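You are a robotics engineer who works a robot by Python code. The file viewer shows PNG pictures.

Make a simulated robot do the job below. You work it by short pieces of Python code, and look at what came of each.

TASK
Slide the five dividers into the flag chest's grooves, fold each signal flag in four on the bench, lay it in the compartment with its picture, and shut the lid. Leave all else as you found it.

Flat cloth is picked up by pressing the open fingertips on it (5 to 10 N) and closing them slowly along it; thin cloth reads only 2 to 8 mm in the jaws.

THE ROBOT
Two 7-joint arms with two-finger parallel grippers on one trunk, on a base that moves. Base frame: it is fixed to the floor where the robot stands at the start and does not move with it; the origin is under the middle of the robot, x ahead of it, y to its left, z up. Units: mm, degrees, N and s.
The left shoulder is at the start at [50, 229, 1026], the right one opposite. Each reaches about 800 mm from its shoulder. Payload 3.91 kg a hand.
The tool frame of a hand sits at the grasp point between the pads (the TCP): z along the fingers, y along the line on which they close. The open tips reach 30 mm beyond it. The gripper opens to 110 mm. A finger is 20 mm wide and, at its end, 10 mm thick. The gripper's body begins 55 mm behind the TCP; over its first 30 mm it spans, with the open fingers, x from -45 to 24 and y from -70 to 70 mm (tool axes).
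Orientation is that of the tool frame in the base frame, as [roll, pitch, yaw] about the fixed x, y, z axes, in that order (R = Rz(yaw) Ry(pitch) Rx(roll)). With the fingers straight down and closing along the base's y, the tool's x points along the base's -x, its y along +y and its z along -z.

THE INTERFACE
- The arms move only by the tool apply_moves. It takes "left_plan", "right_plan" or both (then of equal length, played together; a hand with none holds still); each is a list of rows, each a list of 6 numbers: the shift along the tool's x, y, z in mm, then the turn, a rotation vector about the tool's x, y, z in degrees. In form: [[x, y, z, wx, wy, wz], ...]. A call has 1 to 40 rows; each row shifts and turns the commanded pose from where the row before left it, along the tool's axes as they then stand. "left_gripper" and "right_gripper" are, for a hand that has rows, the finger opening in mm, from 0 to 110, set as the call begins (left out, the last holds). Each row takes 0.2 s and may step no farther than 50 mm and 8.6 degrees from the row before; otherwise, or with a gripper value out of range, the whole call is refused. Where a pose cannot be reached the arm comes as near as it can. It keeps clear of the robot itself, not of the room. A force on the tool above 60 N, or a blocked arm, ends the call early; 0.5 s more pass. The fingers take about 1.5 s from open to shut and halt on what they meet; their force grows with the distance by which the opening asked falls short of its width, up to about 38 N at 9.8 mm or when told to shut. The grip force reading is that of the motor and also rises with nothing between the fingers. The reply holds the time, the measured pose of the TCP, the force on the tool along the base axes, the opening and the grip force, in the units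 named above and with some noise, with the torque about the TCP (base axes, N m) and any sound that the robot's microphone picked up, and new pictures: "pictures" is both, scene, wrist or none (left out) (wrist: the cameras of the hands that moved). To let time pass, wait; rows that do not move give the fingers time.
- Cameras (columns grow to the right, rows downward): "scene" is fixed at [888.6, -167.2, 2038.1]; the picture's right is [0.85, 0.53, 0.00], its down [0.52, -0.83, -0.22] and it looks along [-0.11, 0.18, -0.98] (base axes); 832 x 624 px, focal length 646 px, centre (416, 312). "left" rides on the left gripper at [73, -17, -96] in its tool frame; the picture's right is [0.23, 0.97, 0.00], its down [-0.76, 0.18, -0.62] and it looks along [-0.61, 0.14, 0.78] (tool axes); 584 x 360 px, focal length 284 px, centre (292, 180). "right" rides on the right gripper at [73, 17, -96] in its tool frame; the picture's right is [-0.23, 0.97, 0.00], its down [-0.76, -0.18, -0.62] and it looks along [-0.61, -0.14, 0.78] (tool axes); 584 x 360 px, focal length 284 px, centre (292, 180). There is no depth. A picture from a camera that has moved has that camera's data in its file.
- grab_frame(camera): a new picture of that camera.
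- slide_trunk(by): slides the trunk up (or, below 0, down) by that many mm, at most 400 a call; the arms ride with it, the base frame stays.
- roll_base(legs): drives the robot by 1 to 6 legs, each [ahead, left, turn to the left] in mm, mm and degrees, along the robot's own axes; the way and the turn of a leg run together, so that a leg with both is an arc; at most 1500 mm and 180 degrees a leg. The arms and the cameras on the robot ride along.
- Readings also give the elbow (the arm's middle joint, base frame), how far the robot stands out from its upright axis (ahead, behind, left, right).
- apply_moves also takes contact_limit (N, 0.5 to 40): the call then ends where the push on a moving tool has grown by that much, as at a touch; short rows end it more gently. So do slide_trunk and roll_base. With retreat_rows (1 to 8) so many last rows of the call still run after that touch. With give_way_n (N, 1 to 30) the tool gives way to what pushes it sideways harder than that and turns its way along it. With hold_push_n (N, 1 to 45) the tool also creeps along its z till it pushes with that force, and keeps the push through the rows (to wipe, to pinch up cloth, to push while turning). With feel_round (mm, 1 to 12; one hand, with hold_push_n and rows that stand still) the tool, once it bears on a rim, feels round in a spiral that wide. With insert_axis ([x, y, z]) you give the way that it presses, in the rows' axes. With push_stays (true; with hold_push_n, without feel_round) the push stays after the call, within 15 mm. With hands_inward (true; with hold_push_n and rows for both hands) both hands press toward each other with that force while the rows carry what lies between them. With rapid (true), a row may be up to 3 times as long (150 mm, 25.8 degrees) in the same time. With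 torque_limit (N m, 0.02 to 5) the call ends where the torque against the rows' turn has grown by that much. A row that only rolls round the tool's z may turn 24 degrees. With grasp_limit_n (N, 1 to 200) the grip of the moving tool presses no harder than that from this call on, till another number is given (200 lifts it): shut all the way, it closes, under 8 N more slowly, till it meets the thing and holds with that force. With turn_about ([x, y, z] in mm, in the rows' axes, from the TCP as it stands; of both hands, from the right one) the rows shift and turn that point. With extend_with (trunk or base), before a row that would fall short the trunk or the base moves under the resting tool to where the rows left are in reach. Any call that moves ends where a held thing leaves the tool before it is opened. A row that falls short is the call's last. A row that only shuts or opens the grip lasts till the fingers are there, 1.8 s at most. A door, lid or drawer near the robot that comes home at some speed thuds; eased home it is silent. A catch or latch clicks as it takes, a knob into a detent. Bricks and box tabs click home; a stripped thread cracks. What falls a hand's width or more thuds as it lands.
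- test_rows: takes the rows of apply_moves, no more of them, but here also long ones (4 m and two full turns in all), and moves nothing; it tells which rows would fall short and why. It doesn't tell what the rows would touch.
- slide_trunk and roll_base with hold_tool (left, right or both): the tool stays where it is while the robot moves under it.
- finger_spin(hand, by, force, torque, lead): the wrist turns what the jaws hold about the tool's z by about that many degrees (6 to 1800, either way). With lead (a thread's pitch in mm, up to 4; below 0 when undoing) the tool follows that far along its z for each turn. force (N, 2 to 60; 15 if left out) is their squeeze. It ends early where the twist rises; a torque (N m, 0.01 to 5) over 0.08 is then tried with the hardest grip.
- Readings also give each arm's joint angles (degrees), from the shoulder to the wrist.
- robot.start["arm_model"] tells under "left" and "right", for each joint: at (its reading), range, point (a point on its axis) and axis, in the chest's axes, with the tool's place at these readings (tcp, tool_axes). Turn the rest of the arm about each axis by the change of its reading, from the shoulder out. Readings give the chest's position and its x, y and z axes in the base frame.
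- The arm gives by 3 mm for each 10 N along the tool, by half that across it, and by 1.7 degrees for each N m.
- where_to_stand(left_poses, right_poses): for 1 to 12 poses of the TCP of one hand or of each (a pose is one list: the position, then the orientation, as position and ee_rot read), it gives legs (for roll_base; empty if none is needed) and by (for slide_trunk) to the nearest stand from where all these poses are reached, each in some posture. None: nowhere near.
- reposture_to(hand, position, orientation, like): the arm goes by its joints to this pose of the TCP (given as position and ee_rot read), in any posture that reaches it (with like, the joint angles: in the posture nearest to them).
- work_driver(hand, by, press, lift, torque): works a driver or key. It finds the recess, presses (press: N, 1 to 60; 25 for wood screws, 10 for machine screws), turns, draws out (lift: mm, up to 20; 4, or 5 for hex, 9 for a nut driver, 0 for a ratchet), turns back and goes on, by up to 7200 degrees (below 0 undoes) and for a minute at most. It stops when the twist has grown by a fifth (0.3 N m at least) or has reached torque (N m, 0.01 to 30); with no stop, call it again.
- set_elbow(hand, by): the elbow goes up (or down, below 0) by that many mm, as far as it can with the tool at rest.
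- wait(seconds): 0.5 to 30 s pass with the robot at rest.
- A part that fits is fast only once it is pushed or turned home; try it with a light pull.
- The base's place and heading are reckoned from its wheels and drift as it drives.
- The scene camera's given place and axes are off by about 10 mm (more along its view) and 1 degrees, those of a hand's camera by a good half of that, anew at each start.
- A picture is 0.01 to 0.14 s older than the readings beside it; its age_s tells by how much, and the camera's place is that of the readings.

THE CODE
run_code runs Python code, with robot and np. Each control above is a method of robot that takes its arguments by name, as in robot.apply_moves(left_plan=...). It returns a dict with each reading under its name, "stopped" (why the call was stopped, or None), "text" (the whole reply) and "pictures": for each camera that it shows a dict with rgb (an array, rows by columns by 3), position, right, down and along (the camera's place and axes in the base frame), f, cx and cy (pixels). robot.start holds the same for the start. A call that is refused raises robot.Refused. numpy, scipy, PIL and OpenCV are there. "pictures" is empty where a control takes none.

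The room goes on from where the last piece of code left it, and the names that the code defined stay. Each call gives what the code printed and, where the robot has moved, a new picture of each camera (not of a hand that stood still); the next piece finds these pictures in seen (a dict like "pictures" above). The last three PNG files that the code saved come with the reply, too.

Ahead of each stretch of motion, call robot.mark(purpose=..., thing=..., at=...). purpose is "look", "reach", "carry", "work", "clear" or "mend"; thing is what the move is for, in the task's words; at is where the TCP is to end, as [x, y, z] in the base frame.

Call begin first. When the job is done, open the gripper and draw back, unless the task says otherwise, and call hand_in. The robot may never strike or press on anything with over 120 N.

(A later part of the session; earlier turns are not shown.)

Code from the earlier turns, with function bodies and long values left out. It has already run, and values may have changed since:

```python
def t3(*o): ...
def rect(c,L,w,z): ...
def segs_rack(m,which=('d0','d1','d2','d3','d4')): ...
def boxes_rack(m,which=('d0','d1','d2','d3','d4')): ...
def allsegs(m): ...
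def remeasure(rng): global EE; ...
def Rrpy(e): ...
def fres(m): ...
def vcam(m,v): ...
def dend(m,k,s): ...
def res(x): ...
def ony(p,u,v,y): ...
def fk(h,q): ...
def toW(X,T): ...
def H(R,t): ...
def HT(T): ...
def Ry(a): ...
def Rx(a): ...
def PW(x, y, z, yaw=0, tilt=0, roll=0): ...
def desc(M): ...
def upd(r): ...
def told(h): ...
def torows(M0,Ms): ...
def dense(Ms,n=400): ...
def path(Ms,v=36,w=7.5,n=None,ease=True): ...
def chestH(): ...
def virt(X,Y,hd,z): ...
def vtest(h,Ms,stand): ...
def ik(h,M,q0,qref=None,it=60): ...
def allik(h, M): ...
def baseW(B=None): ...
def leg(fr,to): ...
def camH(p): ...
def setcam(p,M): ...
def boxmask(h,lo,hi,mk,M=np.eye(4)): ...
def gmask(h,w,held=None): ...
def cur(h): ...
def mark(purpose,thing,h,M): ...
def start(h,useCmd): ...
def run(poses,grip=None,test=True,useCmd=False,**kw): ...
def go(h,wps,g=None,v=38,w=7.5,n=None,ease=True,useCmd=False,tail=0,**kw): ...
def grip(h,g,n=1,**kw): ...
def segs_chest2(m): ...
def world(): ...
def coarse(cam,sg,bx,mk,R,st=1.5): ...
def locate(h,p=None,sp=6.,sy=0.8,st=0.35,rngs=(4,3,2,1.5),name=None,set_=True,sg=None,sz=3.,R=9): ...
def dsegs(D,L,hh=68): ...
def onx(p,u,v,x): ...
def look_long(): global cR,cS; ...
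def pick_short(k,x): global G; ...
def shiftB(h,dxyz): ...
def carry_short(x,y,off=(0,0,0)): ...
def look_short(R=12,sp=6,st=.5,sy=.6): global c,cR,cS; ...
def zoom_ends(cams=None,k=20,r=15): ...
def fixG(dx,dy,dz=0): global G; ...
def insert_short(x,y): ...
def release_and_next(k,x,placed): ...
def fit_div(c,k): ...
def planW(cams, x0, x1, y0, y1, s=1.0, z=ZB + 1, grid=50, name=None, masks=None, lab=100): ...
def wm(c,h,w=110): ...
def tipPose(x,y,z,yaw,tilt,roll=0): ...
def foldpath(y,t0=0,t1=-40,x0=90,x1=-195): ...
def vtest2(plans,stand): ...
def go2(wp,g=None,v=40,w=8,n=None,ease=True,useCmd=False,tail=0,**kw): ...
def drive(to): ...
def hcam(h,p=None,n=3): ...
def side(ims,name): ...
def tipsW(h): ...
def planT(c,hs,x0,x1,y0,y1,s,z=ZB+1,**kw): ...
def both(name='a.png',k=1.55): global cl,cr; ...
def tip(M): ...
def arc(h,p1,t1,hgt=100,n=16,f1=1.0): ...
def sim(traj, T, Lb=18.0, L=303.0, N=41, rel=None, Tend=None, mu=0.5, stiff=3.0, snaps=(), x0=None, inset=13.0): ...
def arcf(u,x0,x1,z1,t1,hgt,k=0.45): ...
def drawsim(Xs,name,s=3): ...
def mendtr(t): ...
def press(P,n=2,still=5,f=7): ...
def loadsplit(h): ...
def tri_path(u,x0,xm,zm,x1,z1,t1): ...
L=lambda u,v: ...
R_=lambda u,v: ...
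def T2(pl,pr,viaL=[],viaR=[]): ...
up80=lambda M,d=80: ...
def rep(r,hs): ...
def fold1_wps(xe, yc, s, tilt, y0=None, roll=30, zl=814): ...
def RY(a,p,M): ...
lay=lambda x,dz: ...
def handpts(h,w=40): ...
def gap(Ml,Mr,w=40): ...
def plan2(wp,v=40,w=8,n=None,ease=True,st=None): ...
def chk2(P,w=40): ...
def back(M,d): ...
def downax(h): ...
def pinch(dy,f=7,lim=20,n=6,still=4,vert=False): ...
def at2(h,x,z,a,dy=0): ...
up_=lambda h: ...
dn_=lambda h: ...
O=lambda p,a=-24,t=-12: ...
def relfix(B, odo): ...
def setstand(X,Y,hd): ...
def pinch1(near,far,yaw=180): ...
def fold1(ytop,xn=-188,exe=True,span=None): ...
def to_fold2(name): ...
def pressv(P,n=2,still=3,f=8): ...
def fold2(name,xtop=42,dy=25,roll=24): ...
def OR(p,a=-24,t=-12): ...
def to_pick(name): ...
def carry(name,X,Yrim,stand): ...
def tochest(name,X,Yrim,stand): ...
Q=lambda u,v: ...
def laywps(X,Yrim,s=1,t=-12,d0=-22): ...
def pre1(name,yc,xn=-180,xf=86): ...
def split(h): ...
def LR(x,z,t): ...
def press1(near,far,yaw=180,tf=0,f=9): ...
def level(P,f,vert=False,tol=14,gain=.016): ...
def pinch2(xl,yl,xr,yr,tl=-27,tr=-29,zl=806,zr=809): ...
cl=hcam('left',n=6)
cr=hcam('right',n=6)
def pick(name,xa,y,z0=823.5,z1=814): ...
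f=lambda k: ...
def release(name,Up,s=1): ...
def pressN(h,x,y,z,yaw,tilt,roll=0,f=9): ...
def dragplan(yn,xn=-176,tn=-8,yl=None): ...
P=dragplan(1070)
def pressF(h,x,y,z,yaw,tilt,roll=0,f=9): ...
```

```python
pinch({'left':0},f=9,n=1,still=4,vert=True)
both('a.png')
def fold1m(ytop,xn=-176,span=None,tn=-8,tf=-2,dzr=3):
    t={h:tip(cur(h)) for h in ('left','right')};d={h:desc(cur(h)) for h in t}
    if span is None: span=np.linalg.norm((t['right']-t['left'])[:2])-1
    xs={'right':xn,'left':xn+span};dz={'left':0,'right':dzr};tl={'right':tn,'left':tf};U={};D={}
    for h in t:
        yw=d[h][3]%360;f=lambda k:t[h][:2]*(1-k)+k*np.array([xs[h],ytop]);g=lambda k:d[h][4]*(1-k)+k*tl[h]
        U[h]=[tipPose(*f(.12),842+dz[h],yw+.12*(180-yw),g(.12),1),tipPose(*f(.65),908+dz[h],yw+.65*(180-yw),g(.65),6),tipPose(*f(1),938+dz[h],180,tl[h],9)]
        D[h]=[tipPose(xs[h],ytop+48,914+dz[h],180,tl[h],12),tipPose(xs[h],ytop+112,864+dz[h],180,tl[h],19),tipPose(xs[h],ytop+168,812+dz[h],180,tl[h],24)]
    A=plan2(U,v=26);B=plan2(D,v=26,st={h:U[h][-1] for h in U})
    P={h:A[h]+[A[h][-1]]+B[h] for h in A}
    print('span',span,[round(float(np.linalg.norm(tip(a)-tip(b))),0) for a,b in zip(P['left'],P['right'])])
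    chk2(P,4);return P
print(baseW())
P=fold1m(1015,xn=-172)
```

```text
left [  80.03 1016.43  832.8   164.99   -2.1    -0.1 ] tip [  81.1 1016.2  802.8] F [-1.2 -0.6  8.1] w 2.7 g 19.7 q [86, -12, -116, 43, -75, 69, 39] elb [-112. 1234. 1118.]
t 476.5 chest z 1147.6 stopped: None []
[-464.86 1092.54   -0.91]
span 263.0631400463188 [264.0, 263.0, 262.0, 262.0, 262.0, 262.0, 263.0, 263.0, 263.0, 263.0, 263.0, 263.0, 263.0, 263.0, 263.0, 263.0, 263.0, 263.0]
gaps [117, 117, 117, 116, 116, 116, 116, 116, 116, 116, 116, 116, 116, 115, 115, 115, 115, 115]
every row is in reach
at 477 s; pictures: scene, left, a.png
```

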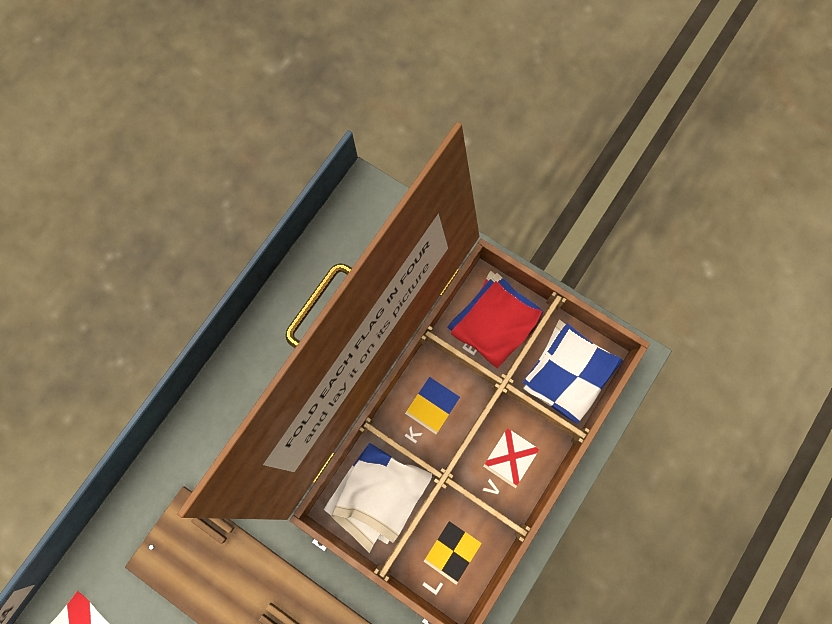

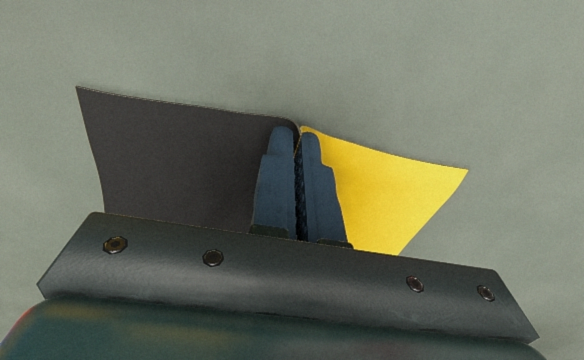

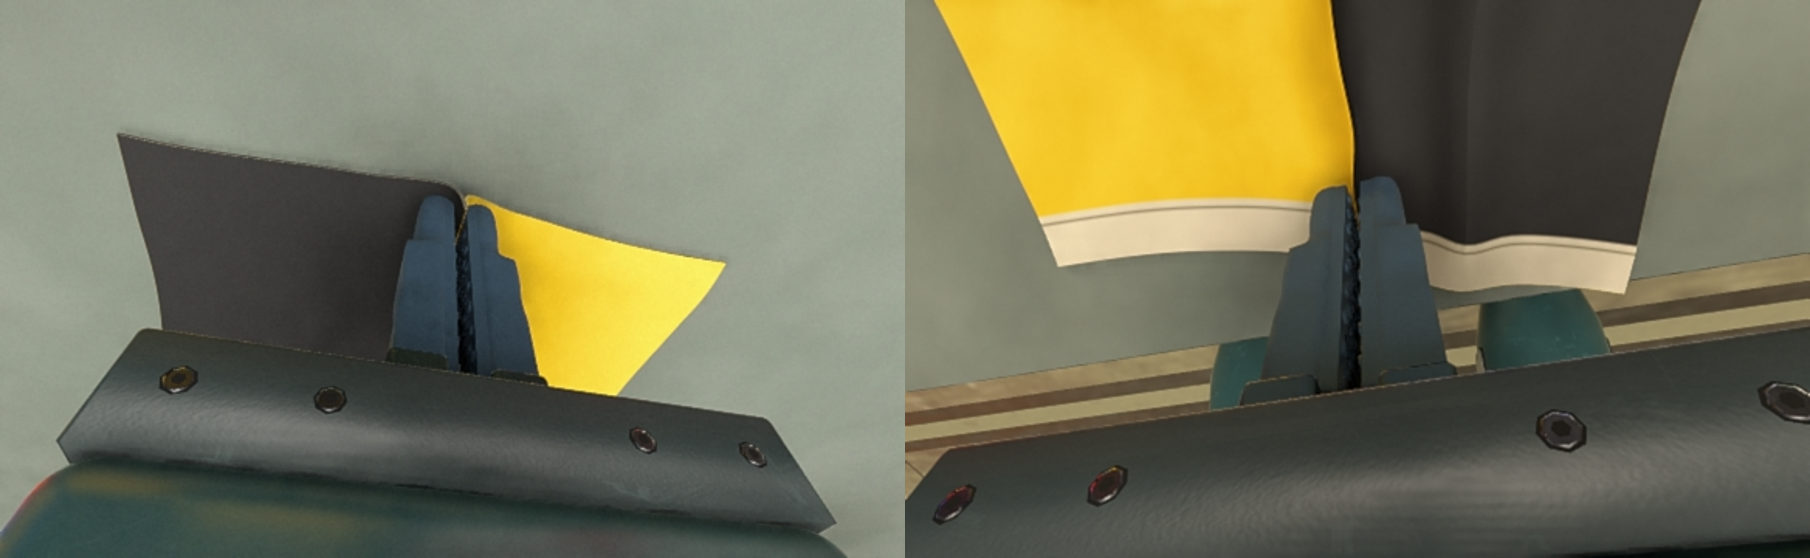

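```python
P=fold1m(1015,xn=-172,span=264,dzr=4)
mark('work','signal flag L','right',P['right'][-1])
run(P)
both('a.png')
side([planW([c],-260,160,980,1260,2.4,z=803,grid=20,lab=40) for c in (cl,cr)],'b.png')
```

```text
span 264 [264.0, 263.0, 263.0, 262.0, 263.0, 263.0, 264.0, 264.0, 264.0, 264.0, 264.0, 264.0, 264.0, 264.0, 264.0, 264.0, 264.0, 264.0]
gaps [117, 118, 117, 117, 117, 117, 117, 117, 117, 117, 117, 117, 116, 116, 116, 116, 116, 116]
every row is in reach
left [  91.1  1197.12  836.4  -179.81   -2.     23.5 ] tip [  92.1 1185.2  808.9] F [-0.2 -0.1  0. ] w 2.7 g 19.1 q [84, 30, -107, 73, -70, 53, 34] elb [-132. 1455. 1113.]
right [-175.81 1195.34  843.2  -179.61   -8.     23.8 ] tip [-171.9 1183.3  816. ] F [ 0.2 -0.8  0.4] w 2.4 g 19.7 q [82, -21, -109, 85, -96, 99, 108] elb [-136.  991. 1102.]
t 480.6 chest z 1145.6 stopped: None []
at 481 s; pictures: scene, right, left, a.png, b.png
```

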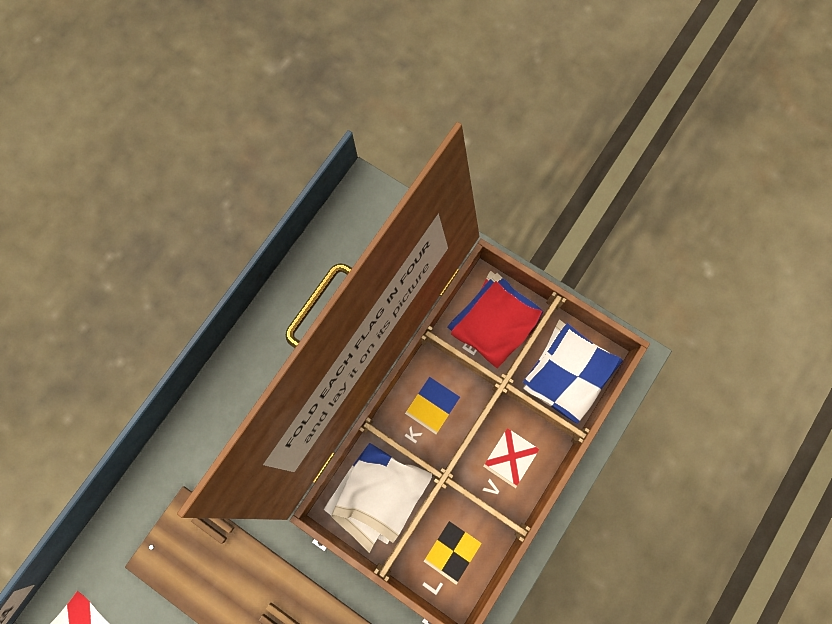

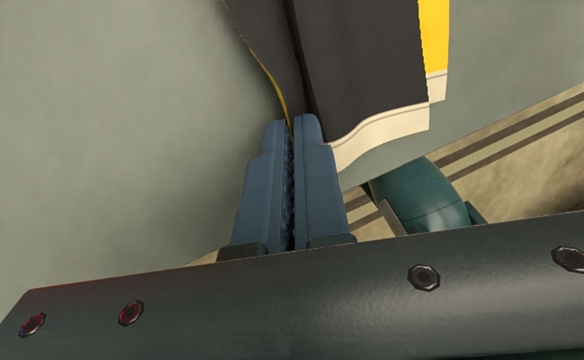

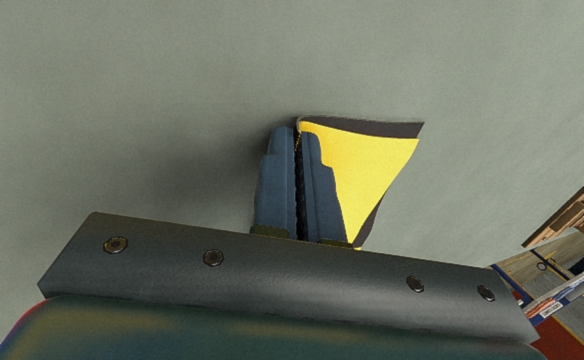

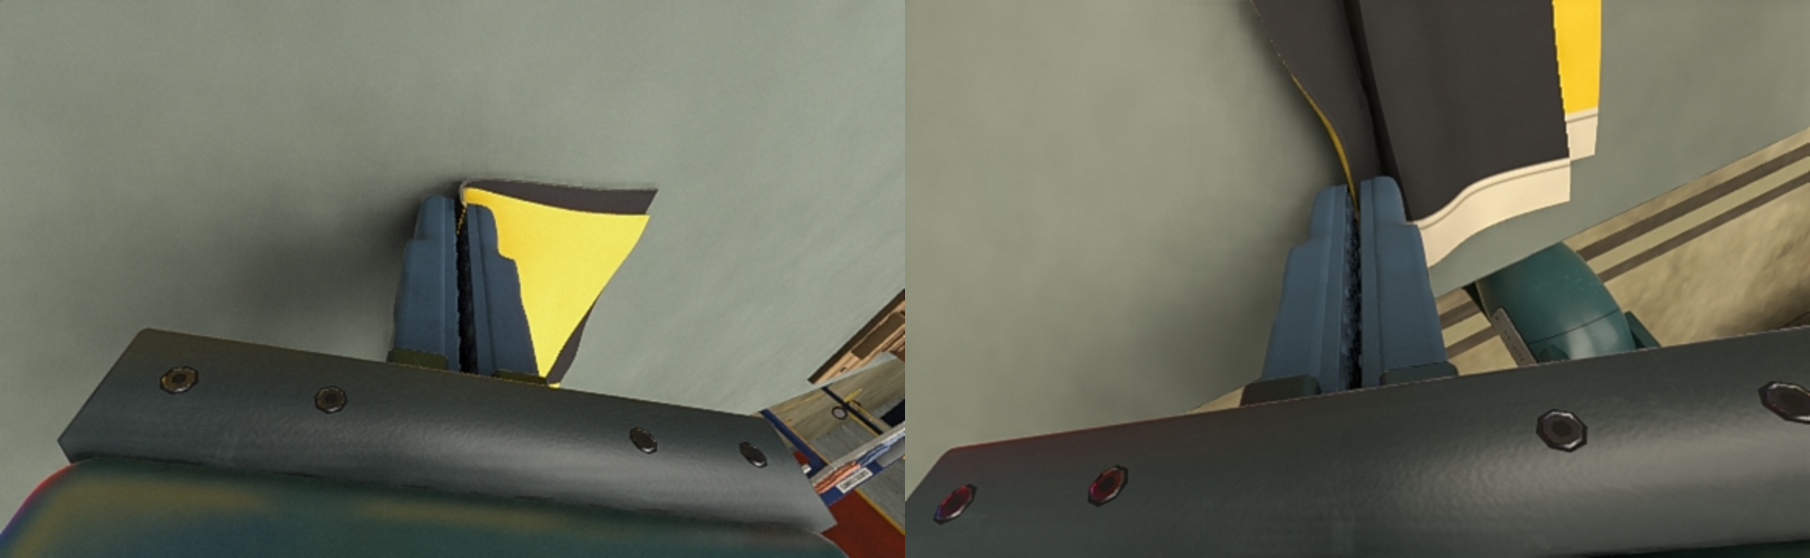

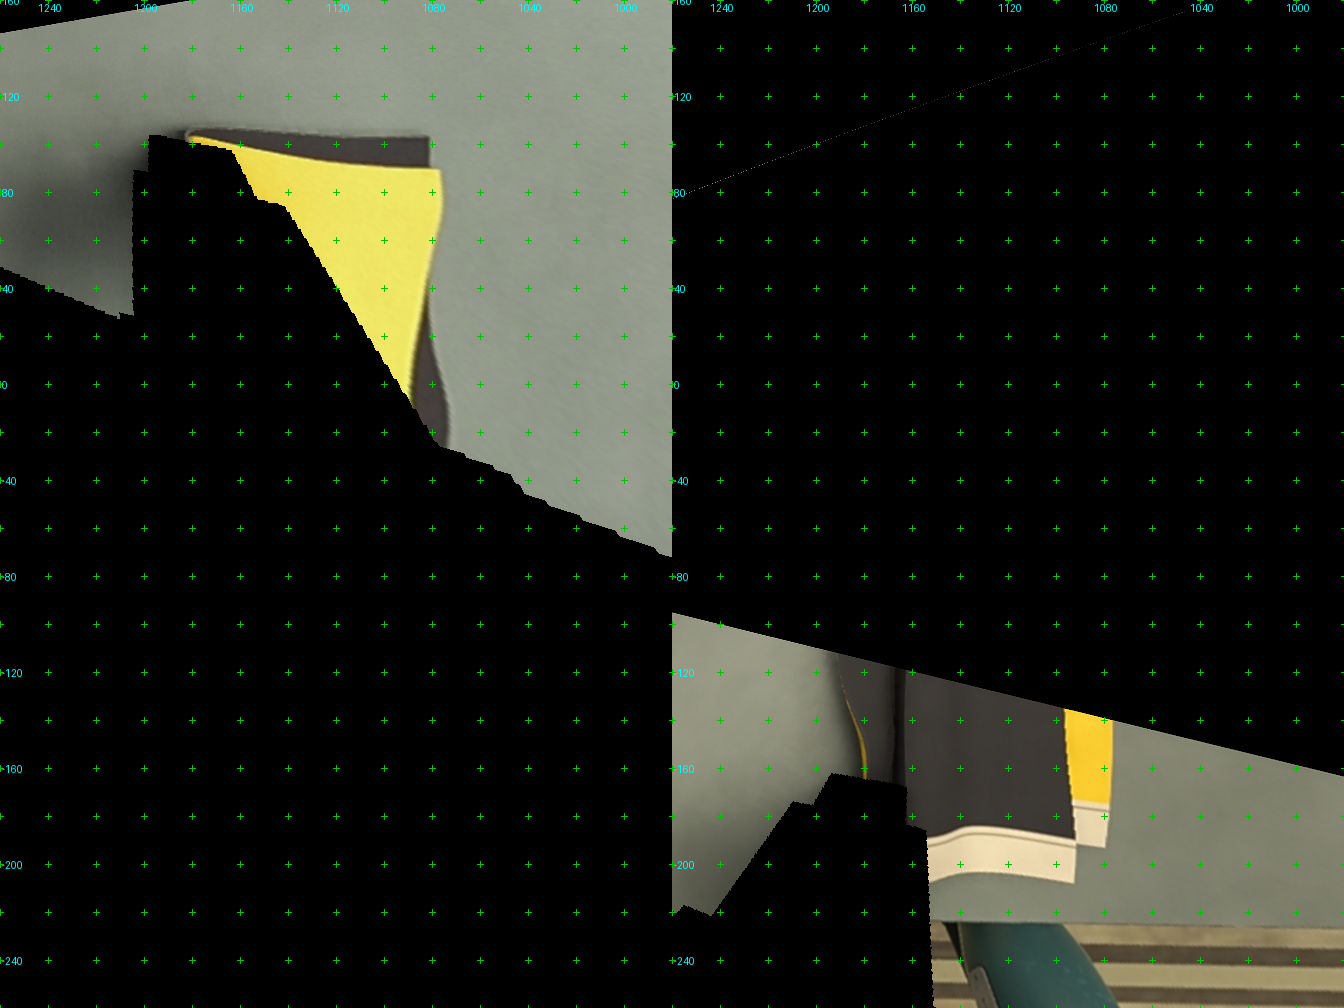

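```python
def to_fold2m(name):
    t={h:tip(cur(h)) for h in ('left','right')};xm=(t['left'][0]+t['right'][0])/2-4;y=(t['left'][1]+t['right'][1])/2
    rel={h:[back(cur(h),d) for d in (2,7,16,30)] for h in t}
    P2=plan2({'right':[tipPose(xm-118,y-45,874,197,-10,12),tipPose(xm-68,y-128,878,235,-18,0),tipPose(xm,y-125,864,270,-27)],'left':[tipPose(xm+122,y+28,870,168,-6,14),tipPose(xm+76,y+42,874,128,-16,0),tipPose(xm,y+14,860,90,-29)]},st={h:rel[h][-1] for h in rel},v=38,w=8.3)
    P={h:rel[h]+P2[h] for h in rel}
    g=min(gap(a,b,44) for a,b in zip(P['left'],P['right']));assert g>25,g
    mark('reach',name,'right',P['right'][-1])
    run(P,{'left':44,'right':44})
    both('a.png')
    side([planW([c],xm-170,xm+170,y-190,y+70,2.9,z=802,grid=20,lab=40) for c in (cl,cr)],'b.png')
to_fold2m('signal flag L')
```

```text
left [ -43.91 1212.54  886.1    89.89  -29.1    -0.1 ] tip [ -43.9 1198.   859.9] F [ 0.5 -0.   0. ] w 44.2 g 0.1 q [90, 51, -108, 111, -79, 48, -38] elb [-198. 1546. 1144.]
right [ -43.95 1045.61  890.5   -90.21  -27.2    -0.4 ] tip [ -44.1 1059.3  863.8] F [0.3 0.5 0.1] w 43.9 g 0.1 q [86, 37, -102, 107, -86, 52, -25] elb [-162.  692. 1128.]
t 484.7 chest z 1152.1 stopped: None []
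at 485 s; pictures: scene, right, left, a.png, b.png
```

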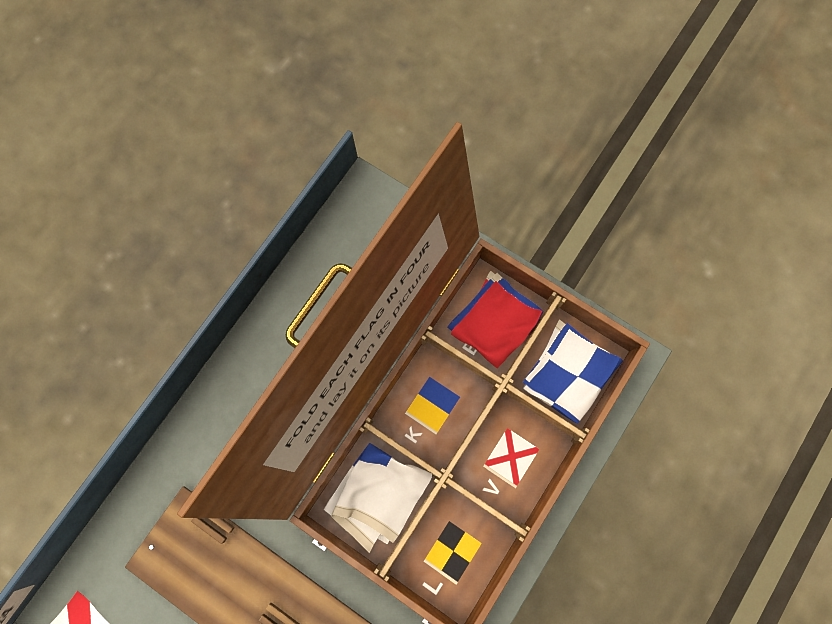

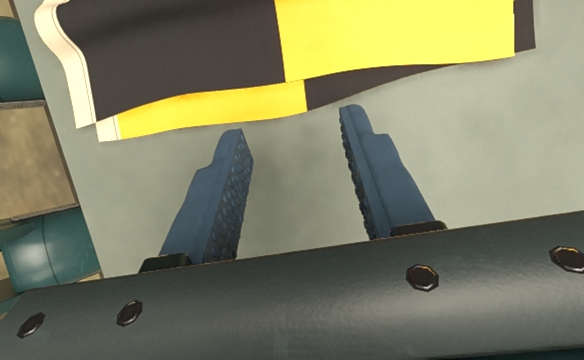

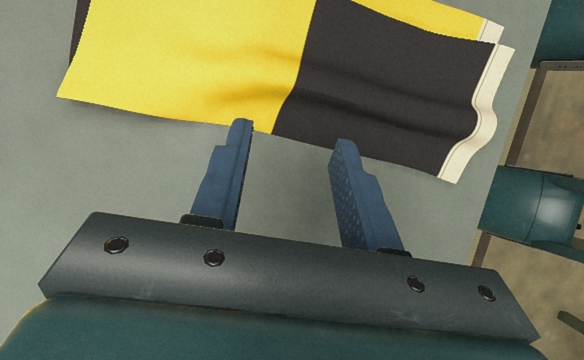

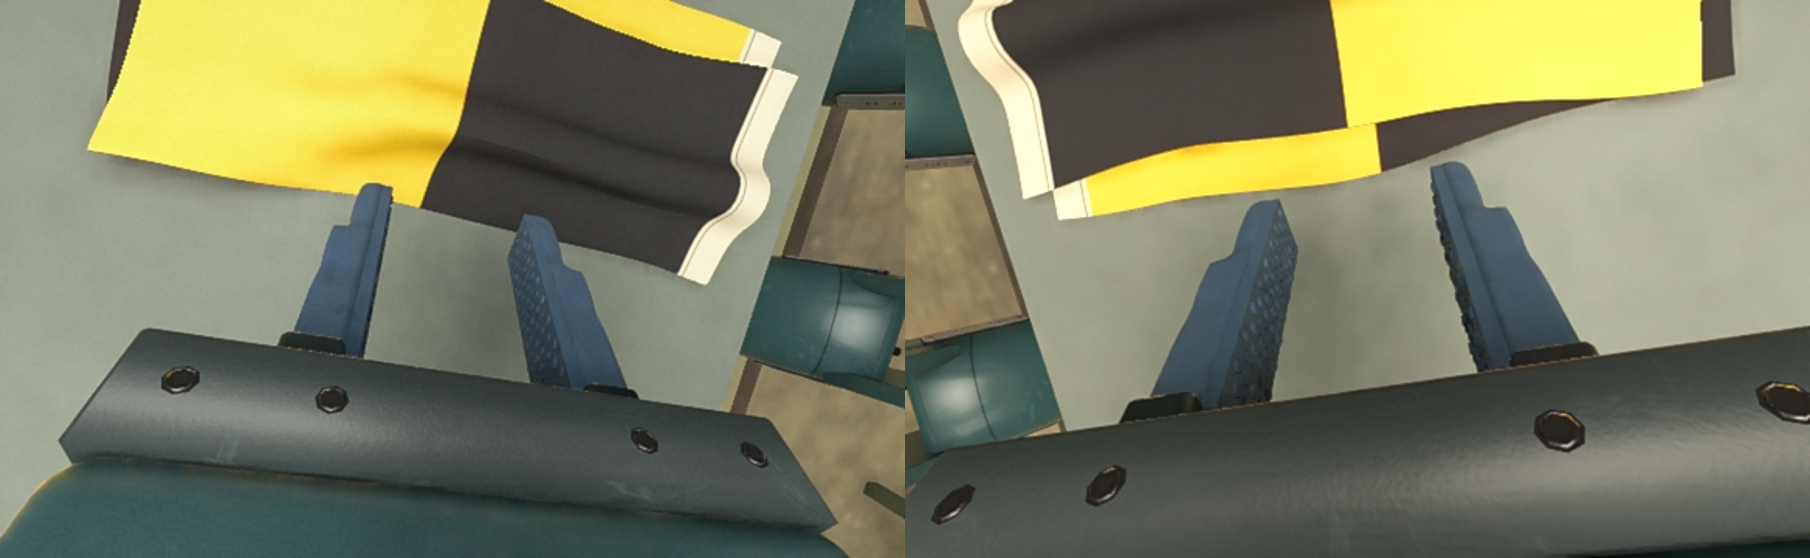

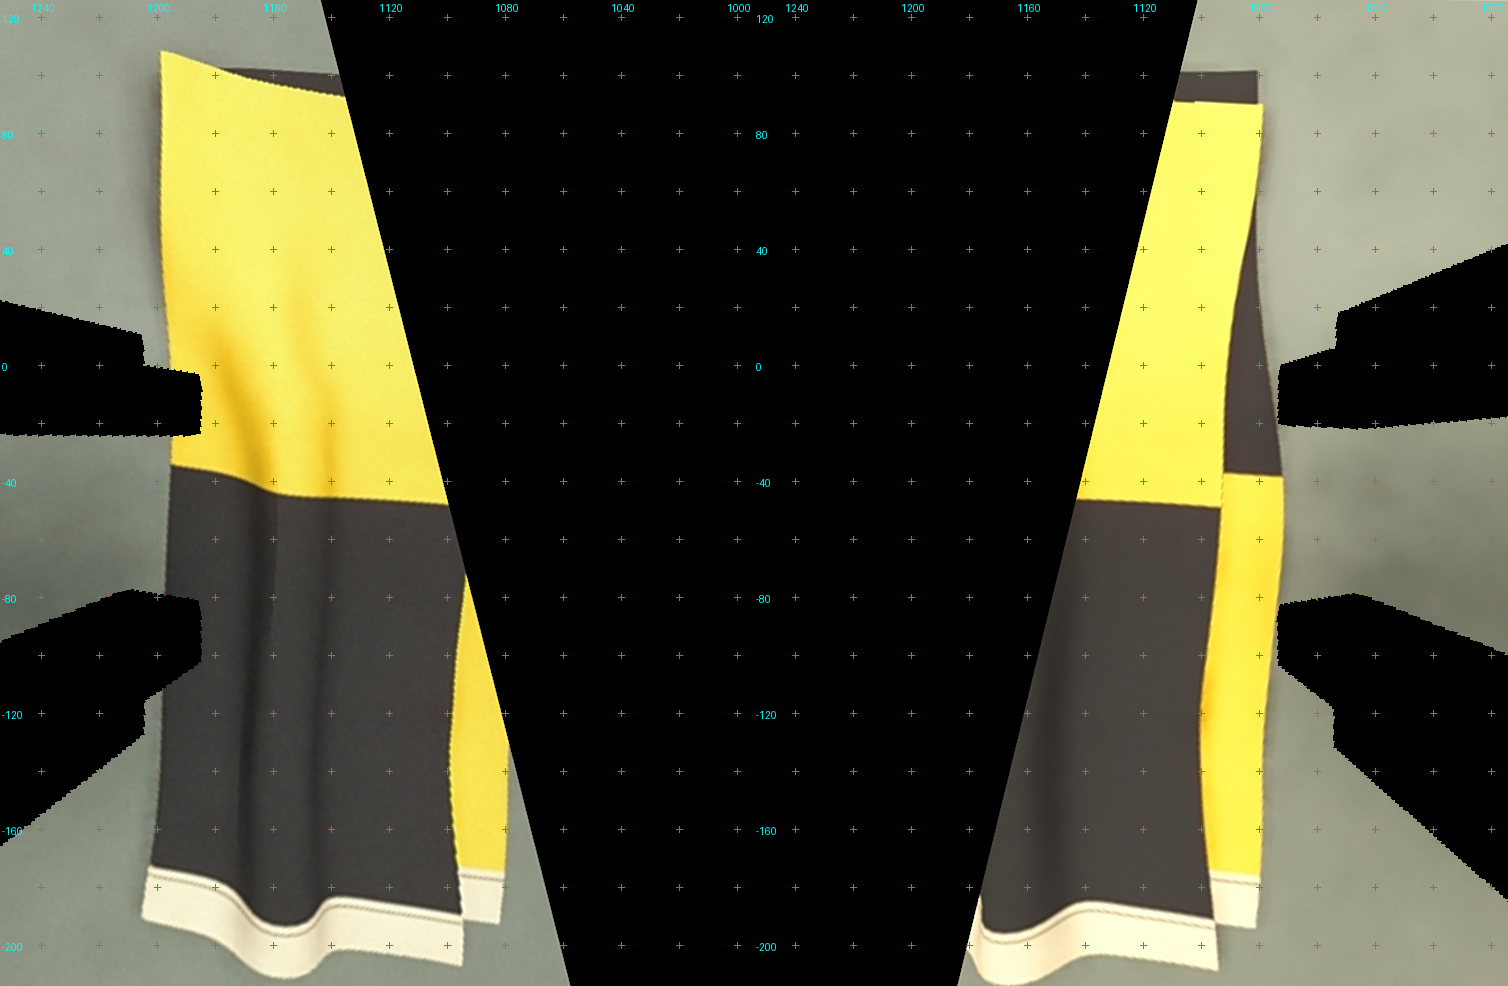

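```python
pinch2(-43.5,1185.5,-50,1096.5,tl=-29,tr=-27,zl=807,zr=809)
```

```text
gap 15.723837356270133
left [ -43.57 1200.5   838.8    89.99  -29.     -0.1 ] tip [ -43.5 1186.   812.6] F [ 0.2 -0.1 -0.1] w 44.2 g 0.0 q [84, 48, -110, 107, -84, 43, -37] elb [-185. 1531. 1122.]
right [ -50.15 1082.8   841.6   -90.21  -26.7    -0.1 ] tip [ -50.2 1096.3  814.8] F [0.3 0.6 0.2] w 43.9 g 0.0 q [81, 30, -104, 102, -93, 48, -20] elb [-145.  727. 1102.]
t 485.9 chest z 1152.1 stopped: None []
left [ -43.33 1200.34  832.6    89.99  -29.2     0.  ] tip [ -43.3 1185.7  806.4] F [0.2 2.  8.5] w 44.2 g 0.1 q [83, 47, -110, 106, -83, 42, -38] elb [-184. 1530. 1117.]
right [ -49.47 1082.42  835.4   -90.01  -27.2     0.3 ] tip [ -49.3 1096.1  808.7] F [-0.6 -1.2  8.6] w 43.9 g 0.4 q [80, 30, -104, 102, -94, 47, -20] elb [-146.  726. 1097.]
t 487.1 chest z 1151.8 stopped: None []
split {'left': 20.6, 'right': -20.1}
left [ -43.02 1200.29  832.6    90.19  -29.2     0.4 ] tip [ -43.2 1185.7  806.4] F [-0.4  1.6  8. ] w 44.2 g 0.2 q [83, 47, -110, 106, -83, 43, -38] elb [-184. 1529. 1117.]
right [ -49.29 1082.56  835.3   -90.21  -27.2     0.  ] tip [ -49.2 1096.3  808.6] F [-1.4 -1.8 10.7] w 43.9 g 0.1 q [80, 30, -104, 101, -93, 47, -21] elb [-145.  727. 1096.]
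t 488.0 chest z 1151.9 stopped: None []
split {'left': -0.9, 'right': -6.1}
left [ -42.85 1199.92  832.5    89.89  -29.1     0.3 ] tip [ -43.  1185.3  806.3] F [0.6 0.1 7.9] w 3.4 g 20.9 q [83, 47, -110, 106, -83, 43, -38] elb [-184. 1529. 1117.]
right [ -48.35 1082.94  835.1   -90.01  -27.4     0.2 ] tip [ -48.2 1096.7  808.5] F [1.7 1.3 8.9] w 3.7 g 21.3 q [79, 30, -104, 101, -94, 47, -21] elb [-146.  726. 1096.]
t 491.0 chest z 1152.0 stopped: None []
at 491 s; pictures: scene, right, left, a.png
```

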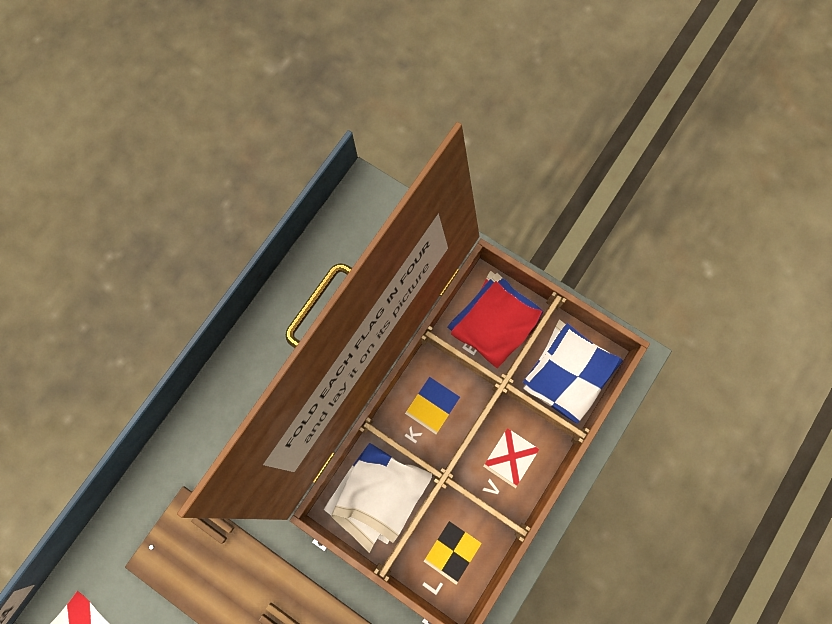

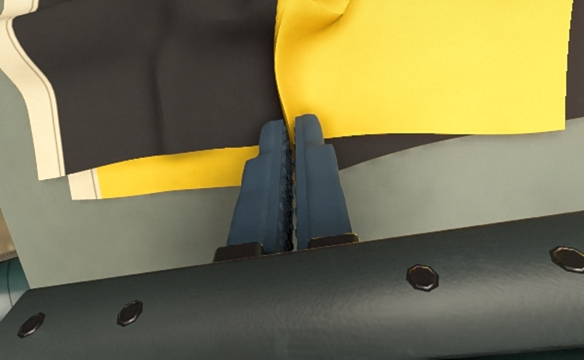

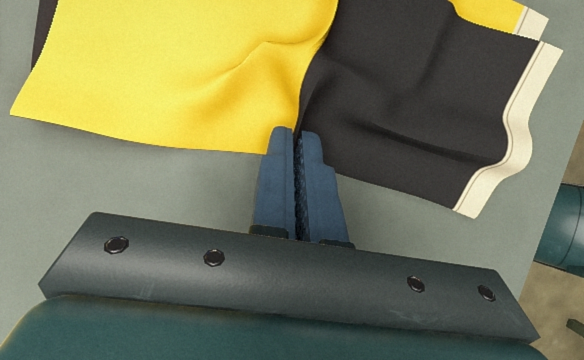

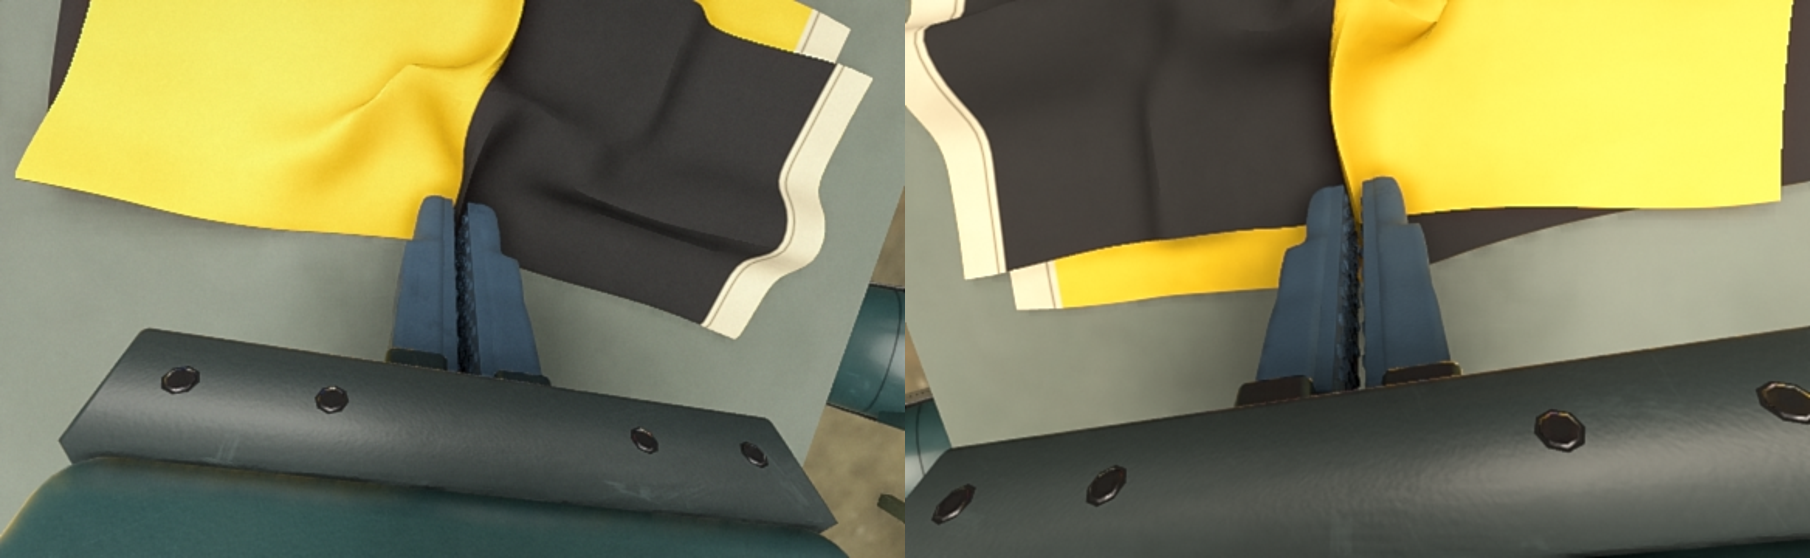

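```python
side([planW([c],-214,126,994,1254,2.9,z=802,grid=20,lab=40) for c in (cl,cr)],'b.png')
```

```text
at 491 s; pictures: b.png
```

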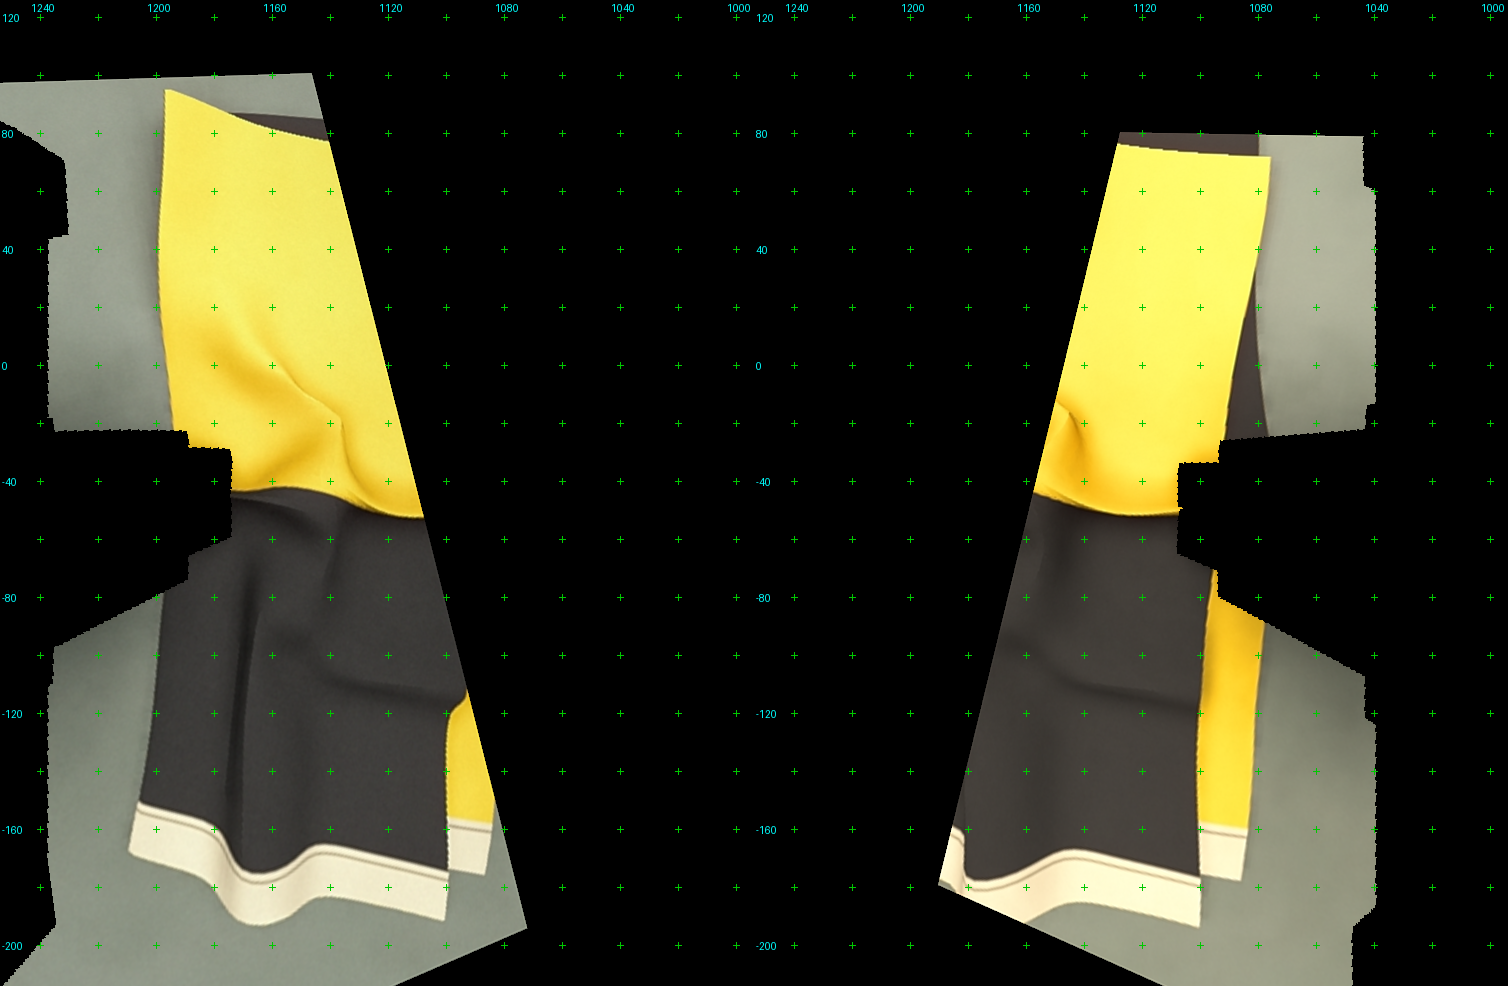

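```python
fold2('signal flag L',xtop=58,dy=-35)
side([planW([c],-200,80,990,1220,3,z=806,grid=20,lab=40) for c in (cl,cr)],'b.png')
```

```text
left [-135.08 1166.12  835.3    77.19  -26.4   -26.5 ] tip [-124.7 1151.5  811.3] F [ 0.9 -2.9  1.3] w 3.4 g 20.4 q [73, 51, -112, 135, -154, 47, 11] elb [-207. 1544. 1082.]
right [-136.3  1045.88  838.7   -78.31  -24.7    26.  ] tip [-125.7 1059.6  814.2] F [0.7 3.1 1.2] w 3.7 g 21.1 q [71, 43, -108, 133, -151, 54, 11] elb [-194.  667. 1067.]
t 495.8 chest z 1151.8 stopped: None []
at 496 s; pictures: scene, right, left, a.png, b.png
```

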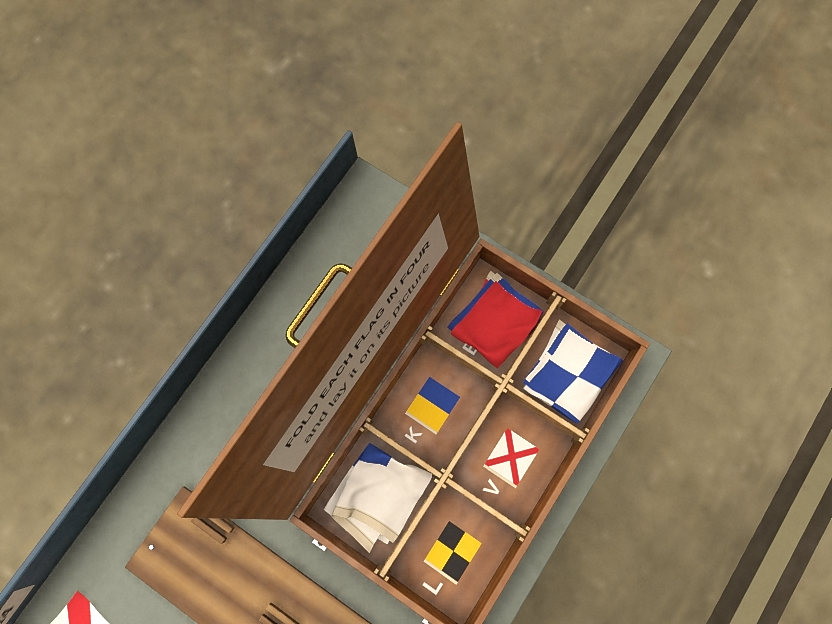

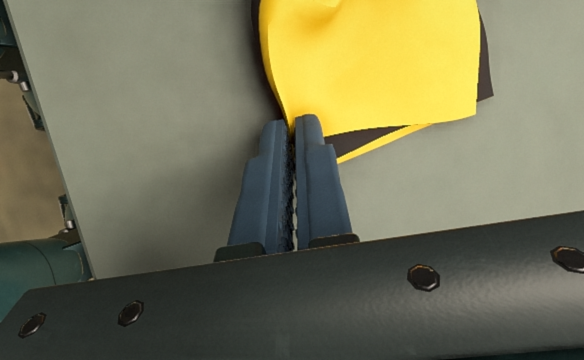

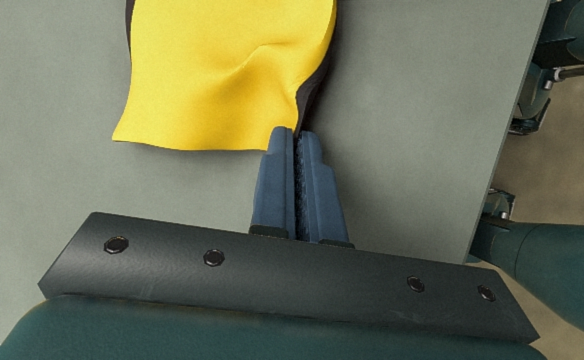

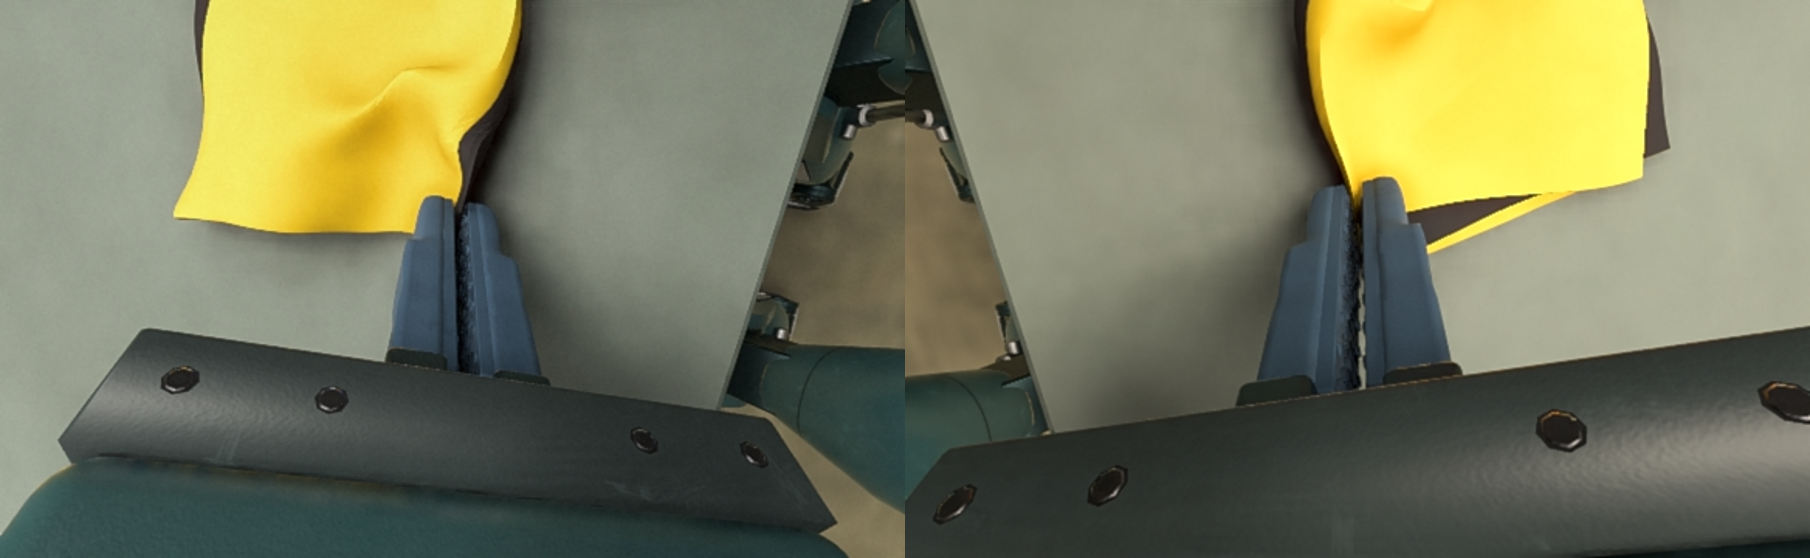

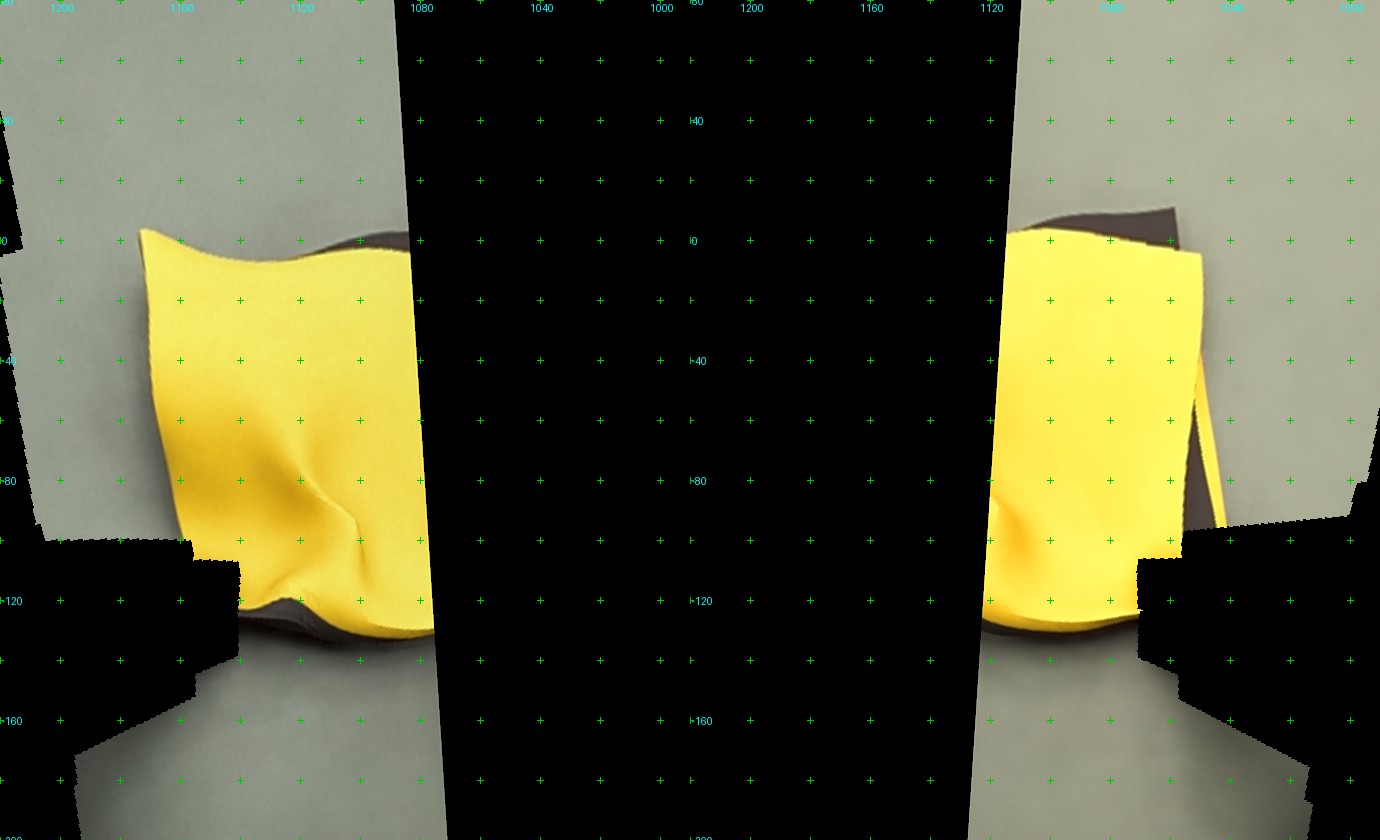

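```python
to_pick('signal flag L')
```

```text
left [-145.92 1175.57  866.     77.19  -26.4   -26.5 ] tip [-135.5 1161.   842. ] F [0.3 0.1 0. ] w 36.4 g 0.1 q [76, 54, -112, 140, -150, 50, 10] elb [-217. 1558. 1099.]
right [-146.65 1035.99  868.7   -78.31  -24.7    26.1 ] tip [-136.  1049.7  844.2] F [0.  0.  0.4] w 35.7 g 0.0 q [75, 46, -108, 138, -148, 56, 12] elb [-199.  655. 1087.]
t 496.9 chest z 1153.2 stopped: None []
right [-147.14 1100.62  894.    -85.41  -10.8    22.4 ] tip [-136.2 1106.7  866.8] F [ 0.2 -0.3  0.6] w 59.8 g 0.1 q [81, 19, -102, 130, -131, 82, 22] elb [-124.  777. 1101.]
left [-108.69 1341.16  980.8   170.09  -11.9    32.  ] tip [-106.3 1324.6  955.9] F [ 0.2  0.  -0.3] w 40.5 g 0.0 q [99, 86, -102, 126, -67, 62, 21] elb [-364. 1627. 1154.]
t 499.9 chest z 1151.3 stopped: None []
at 500 s; pictures: scene, right, left, a.png, b.png
```

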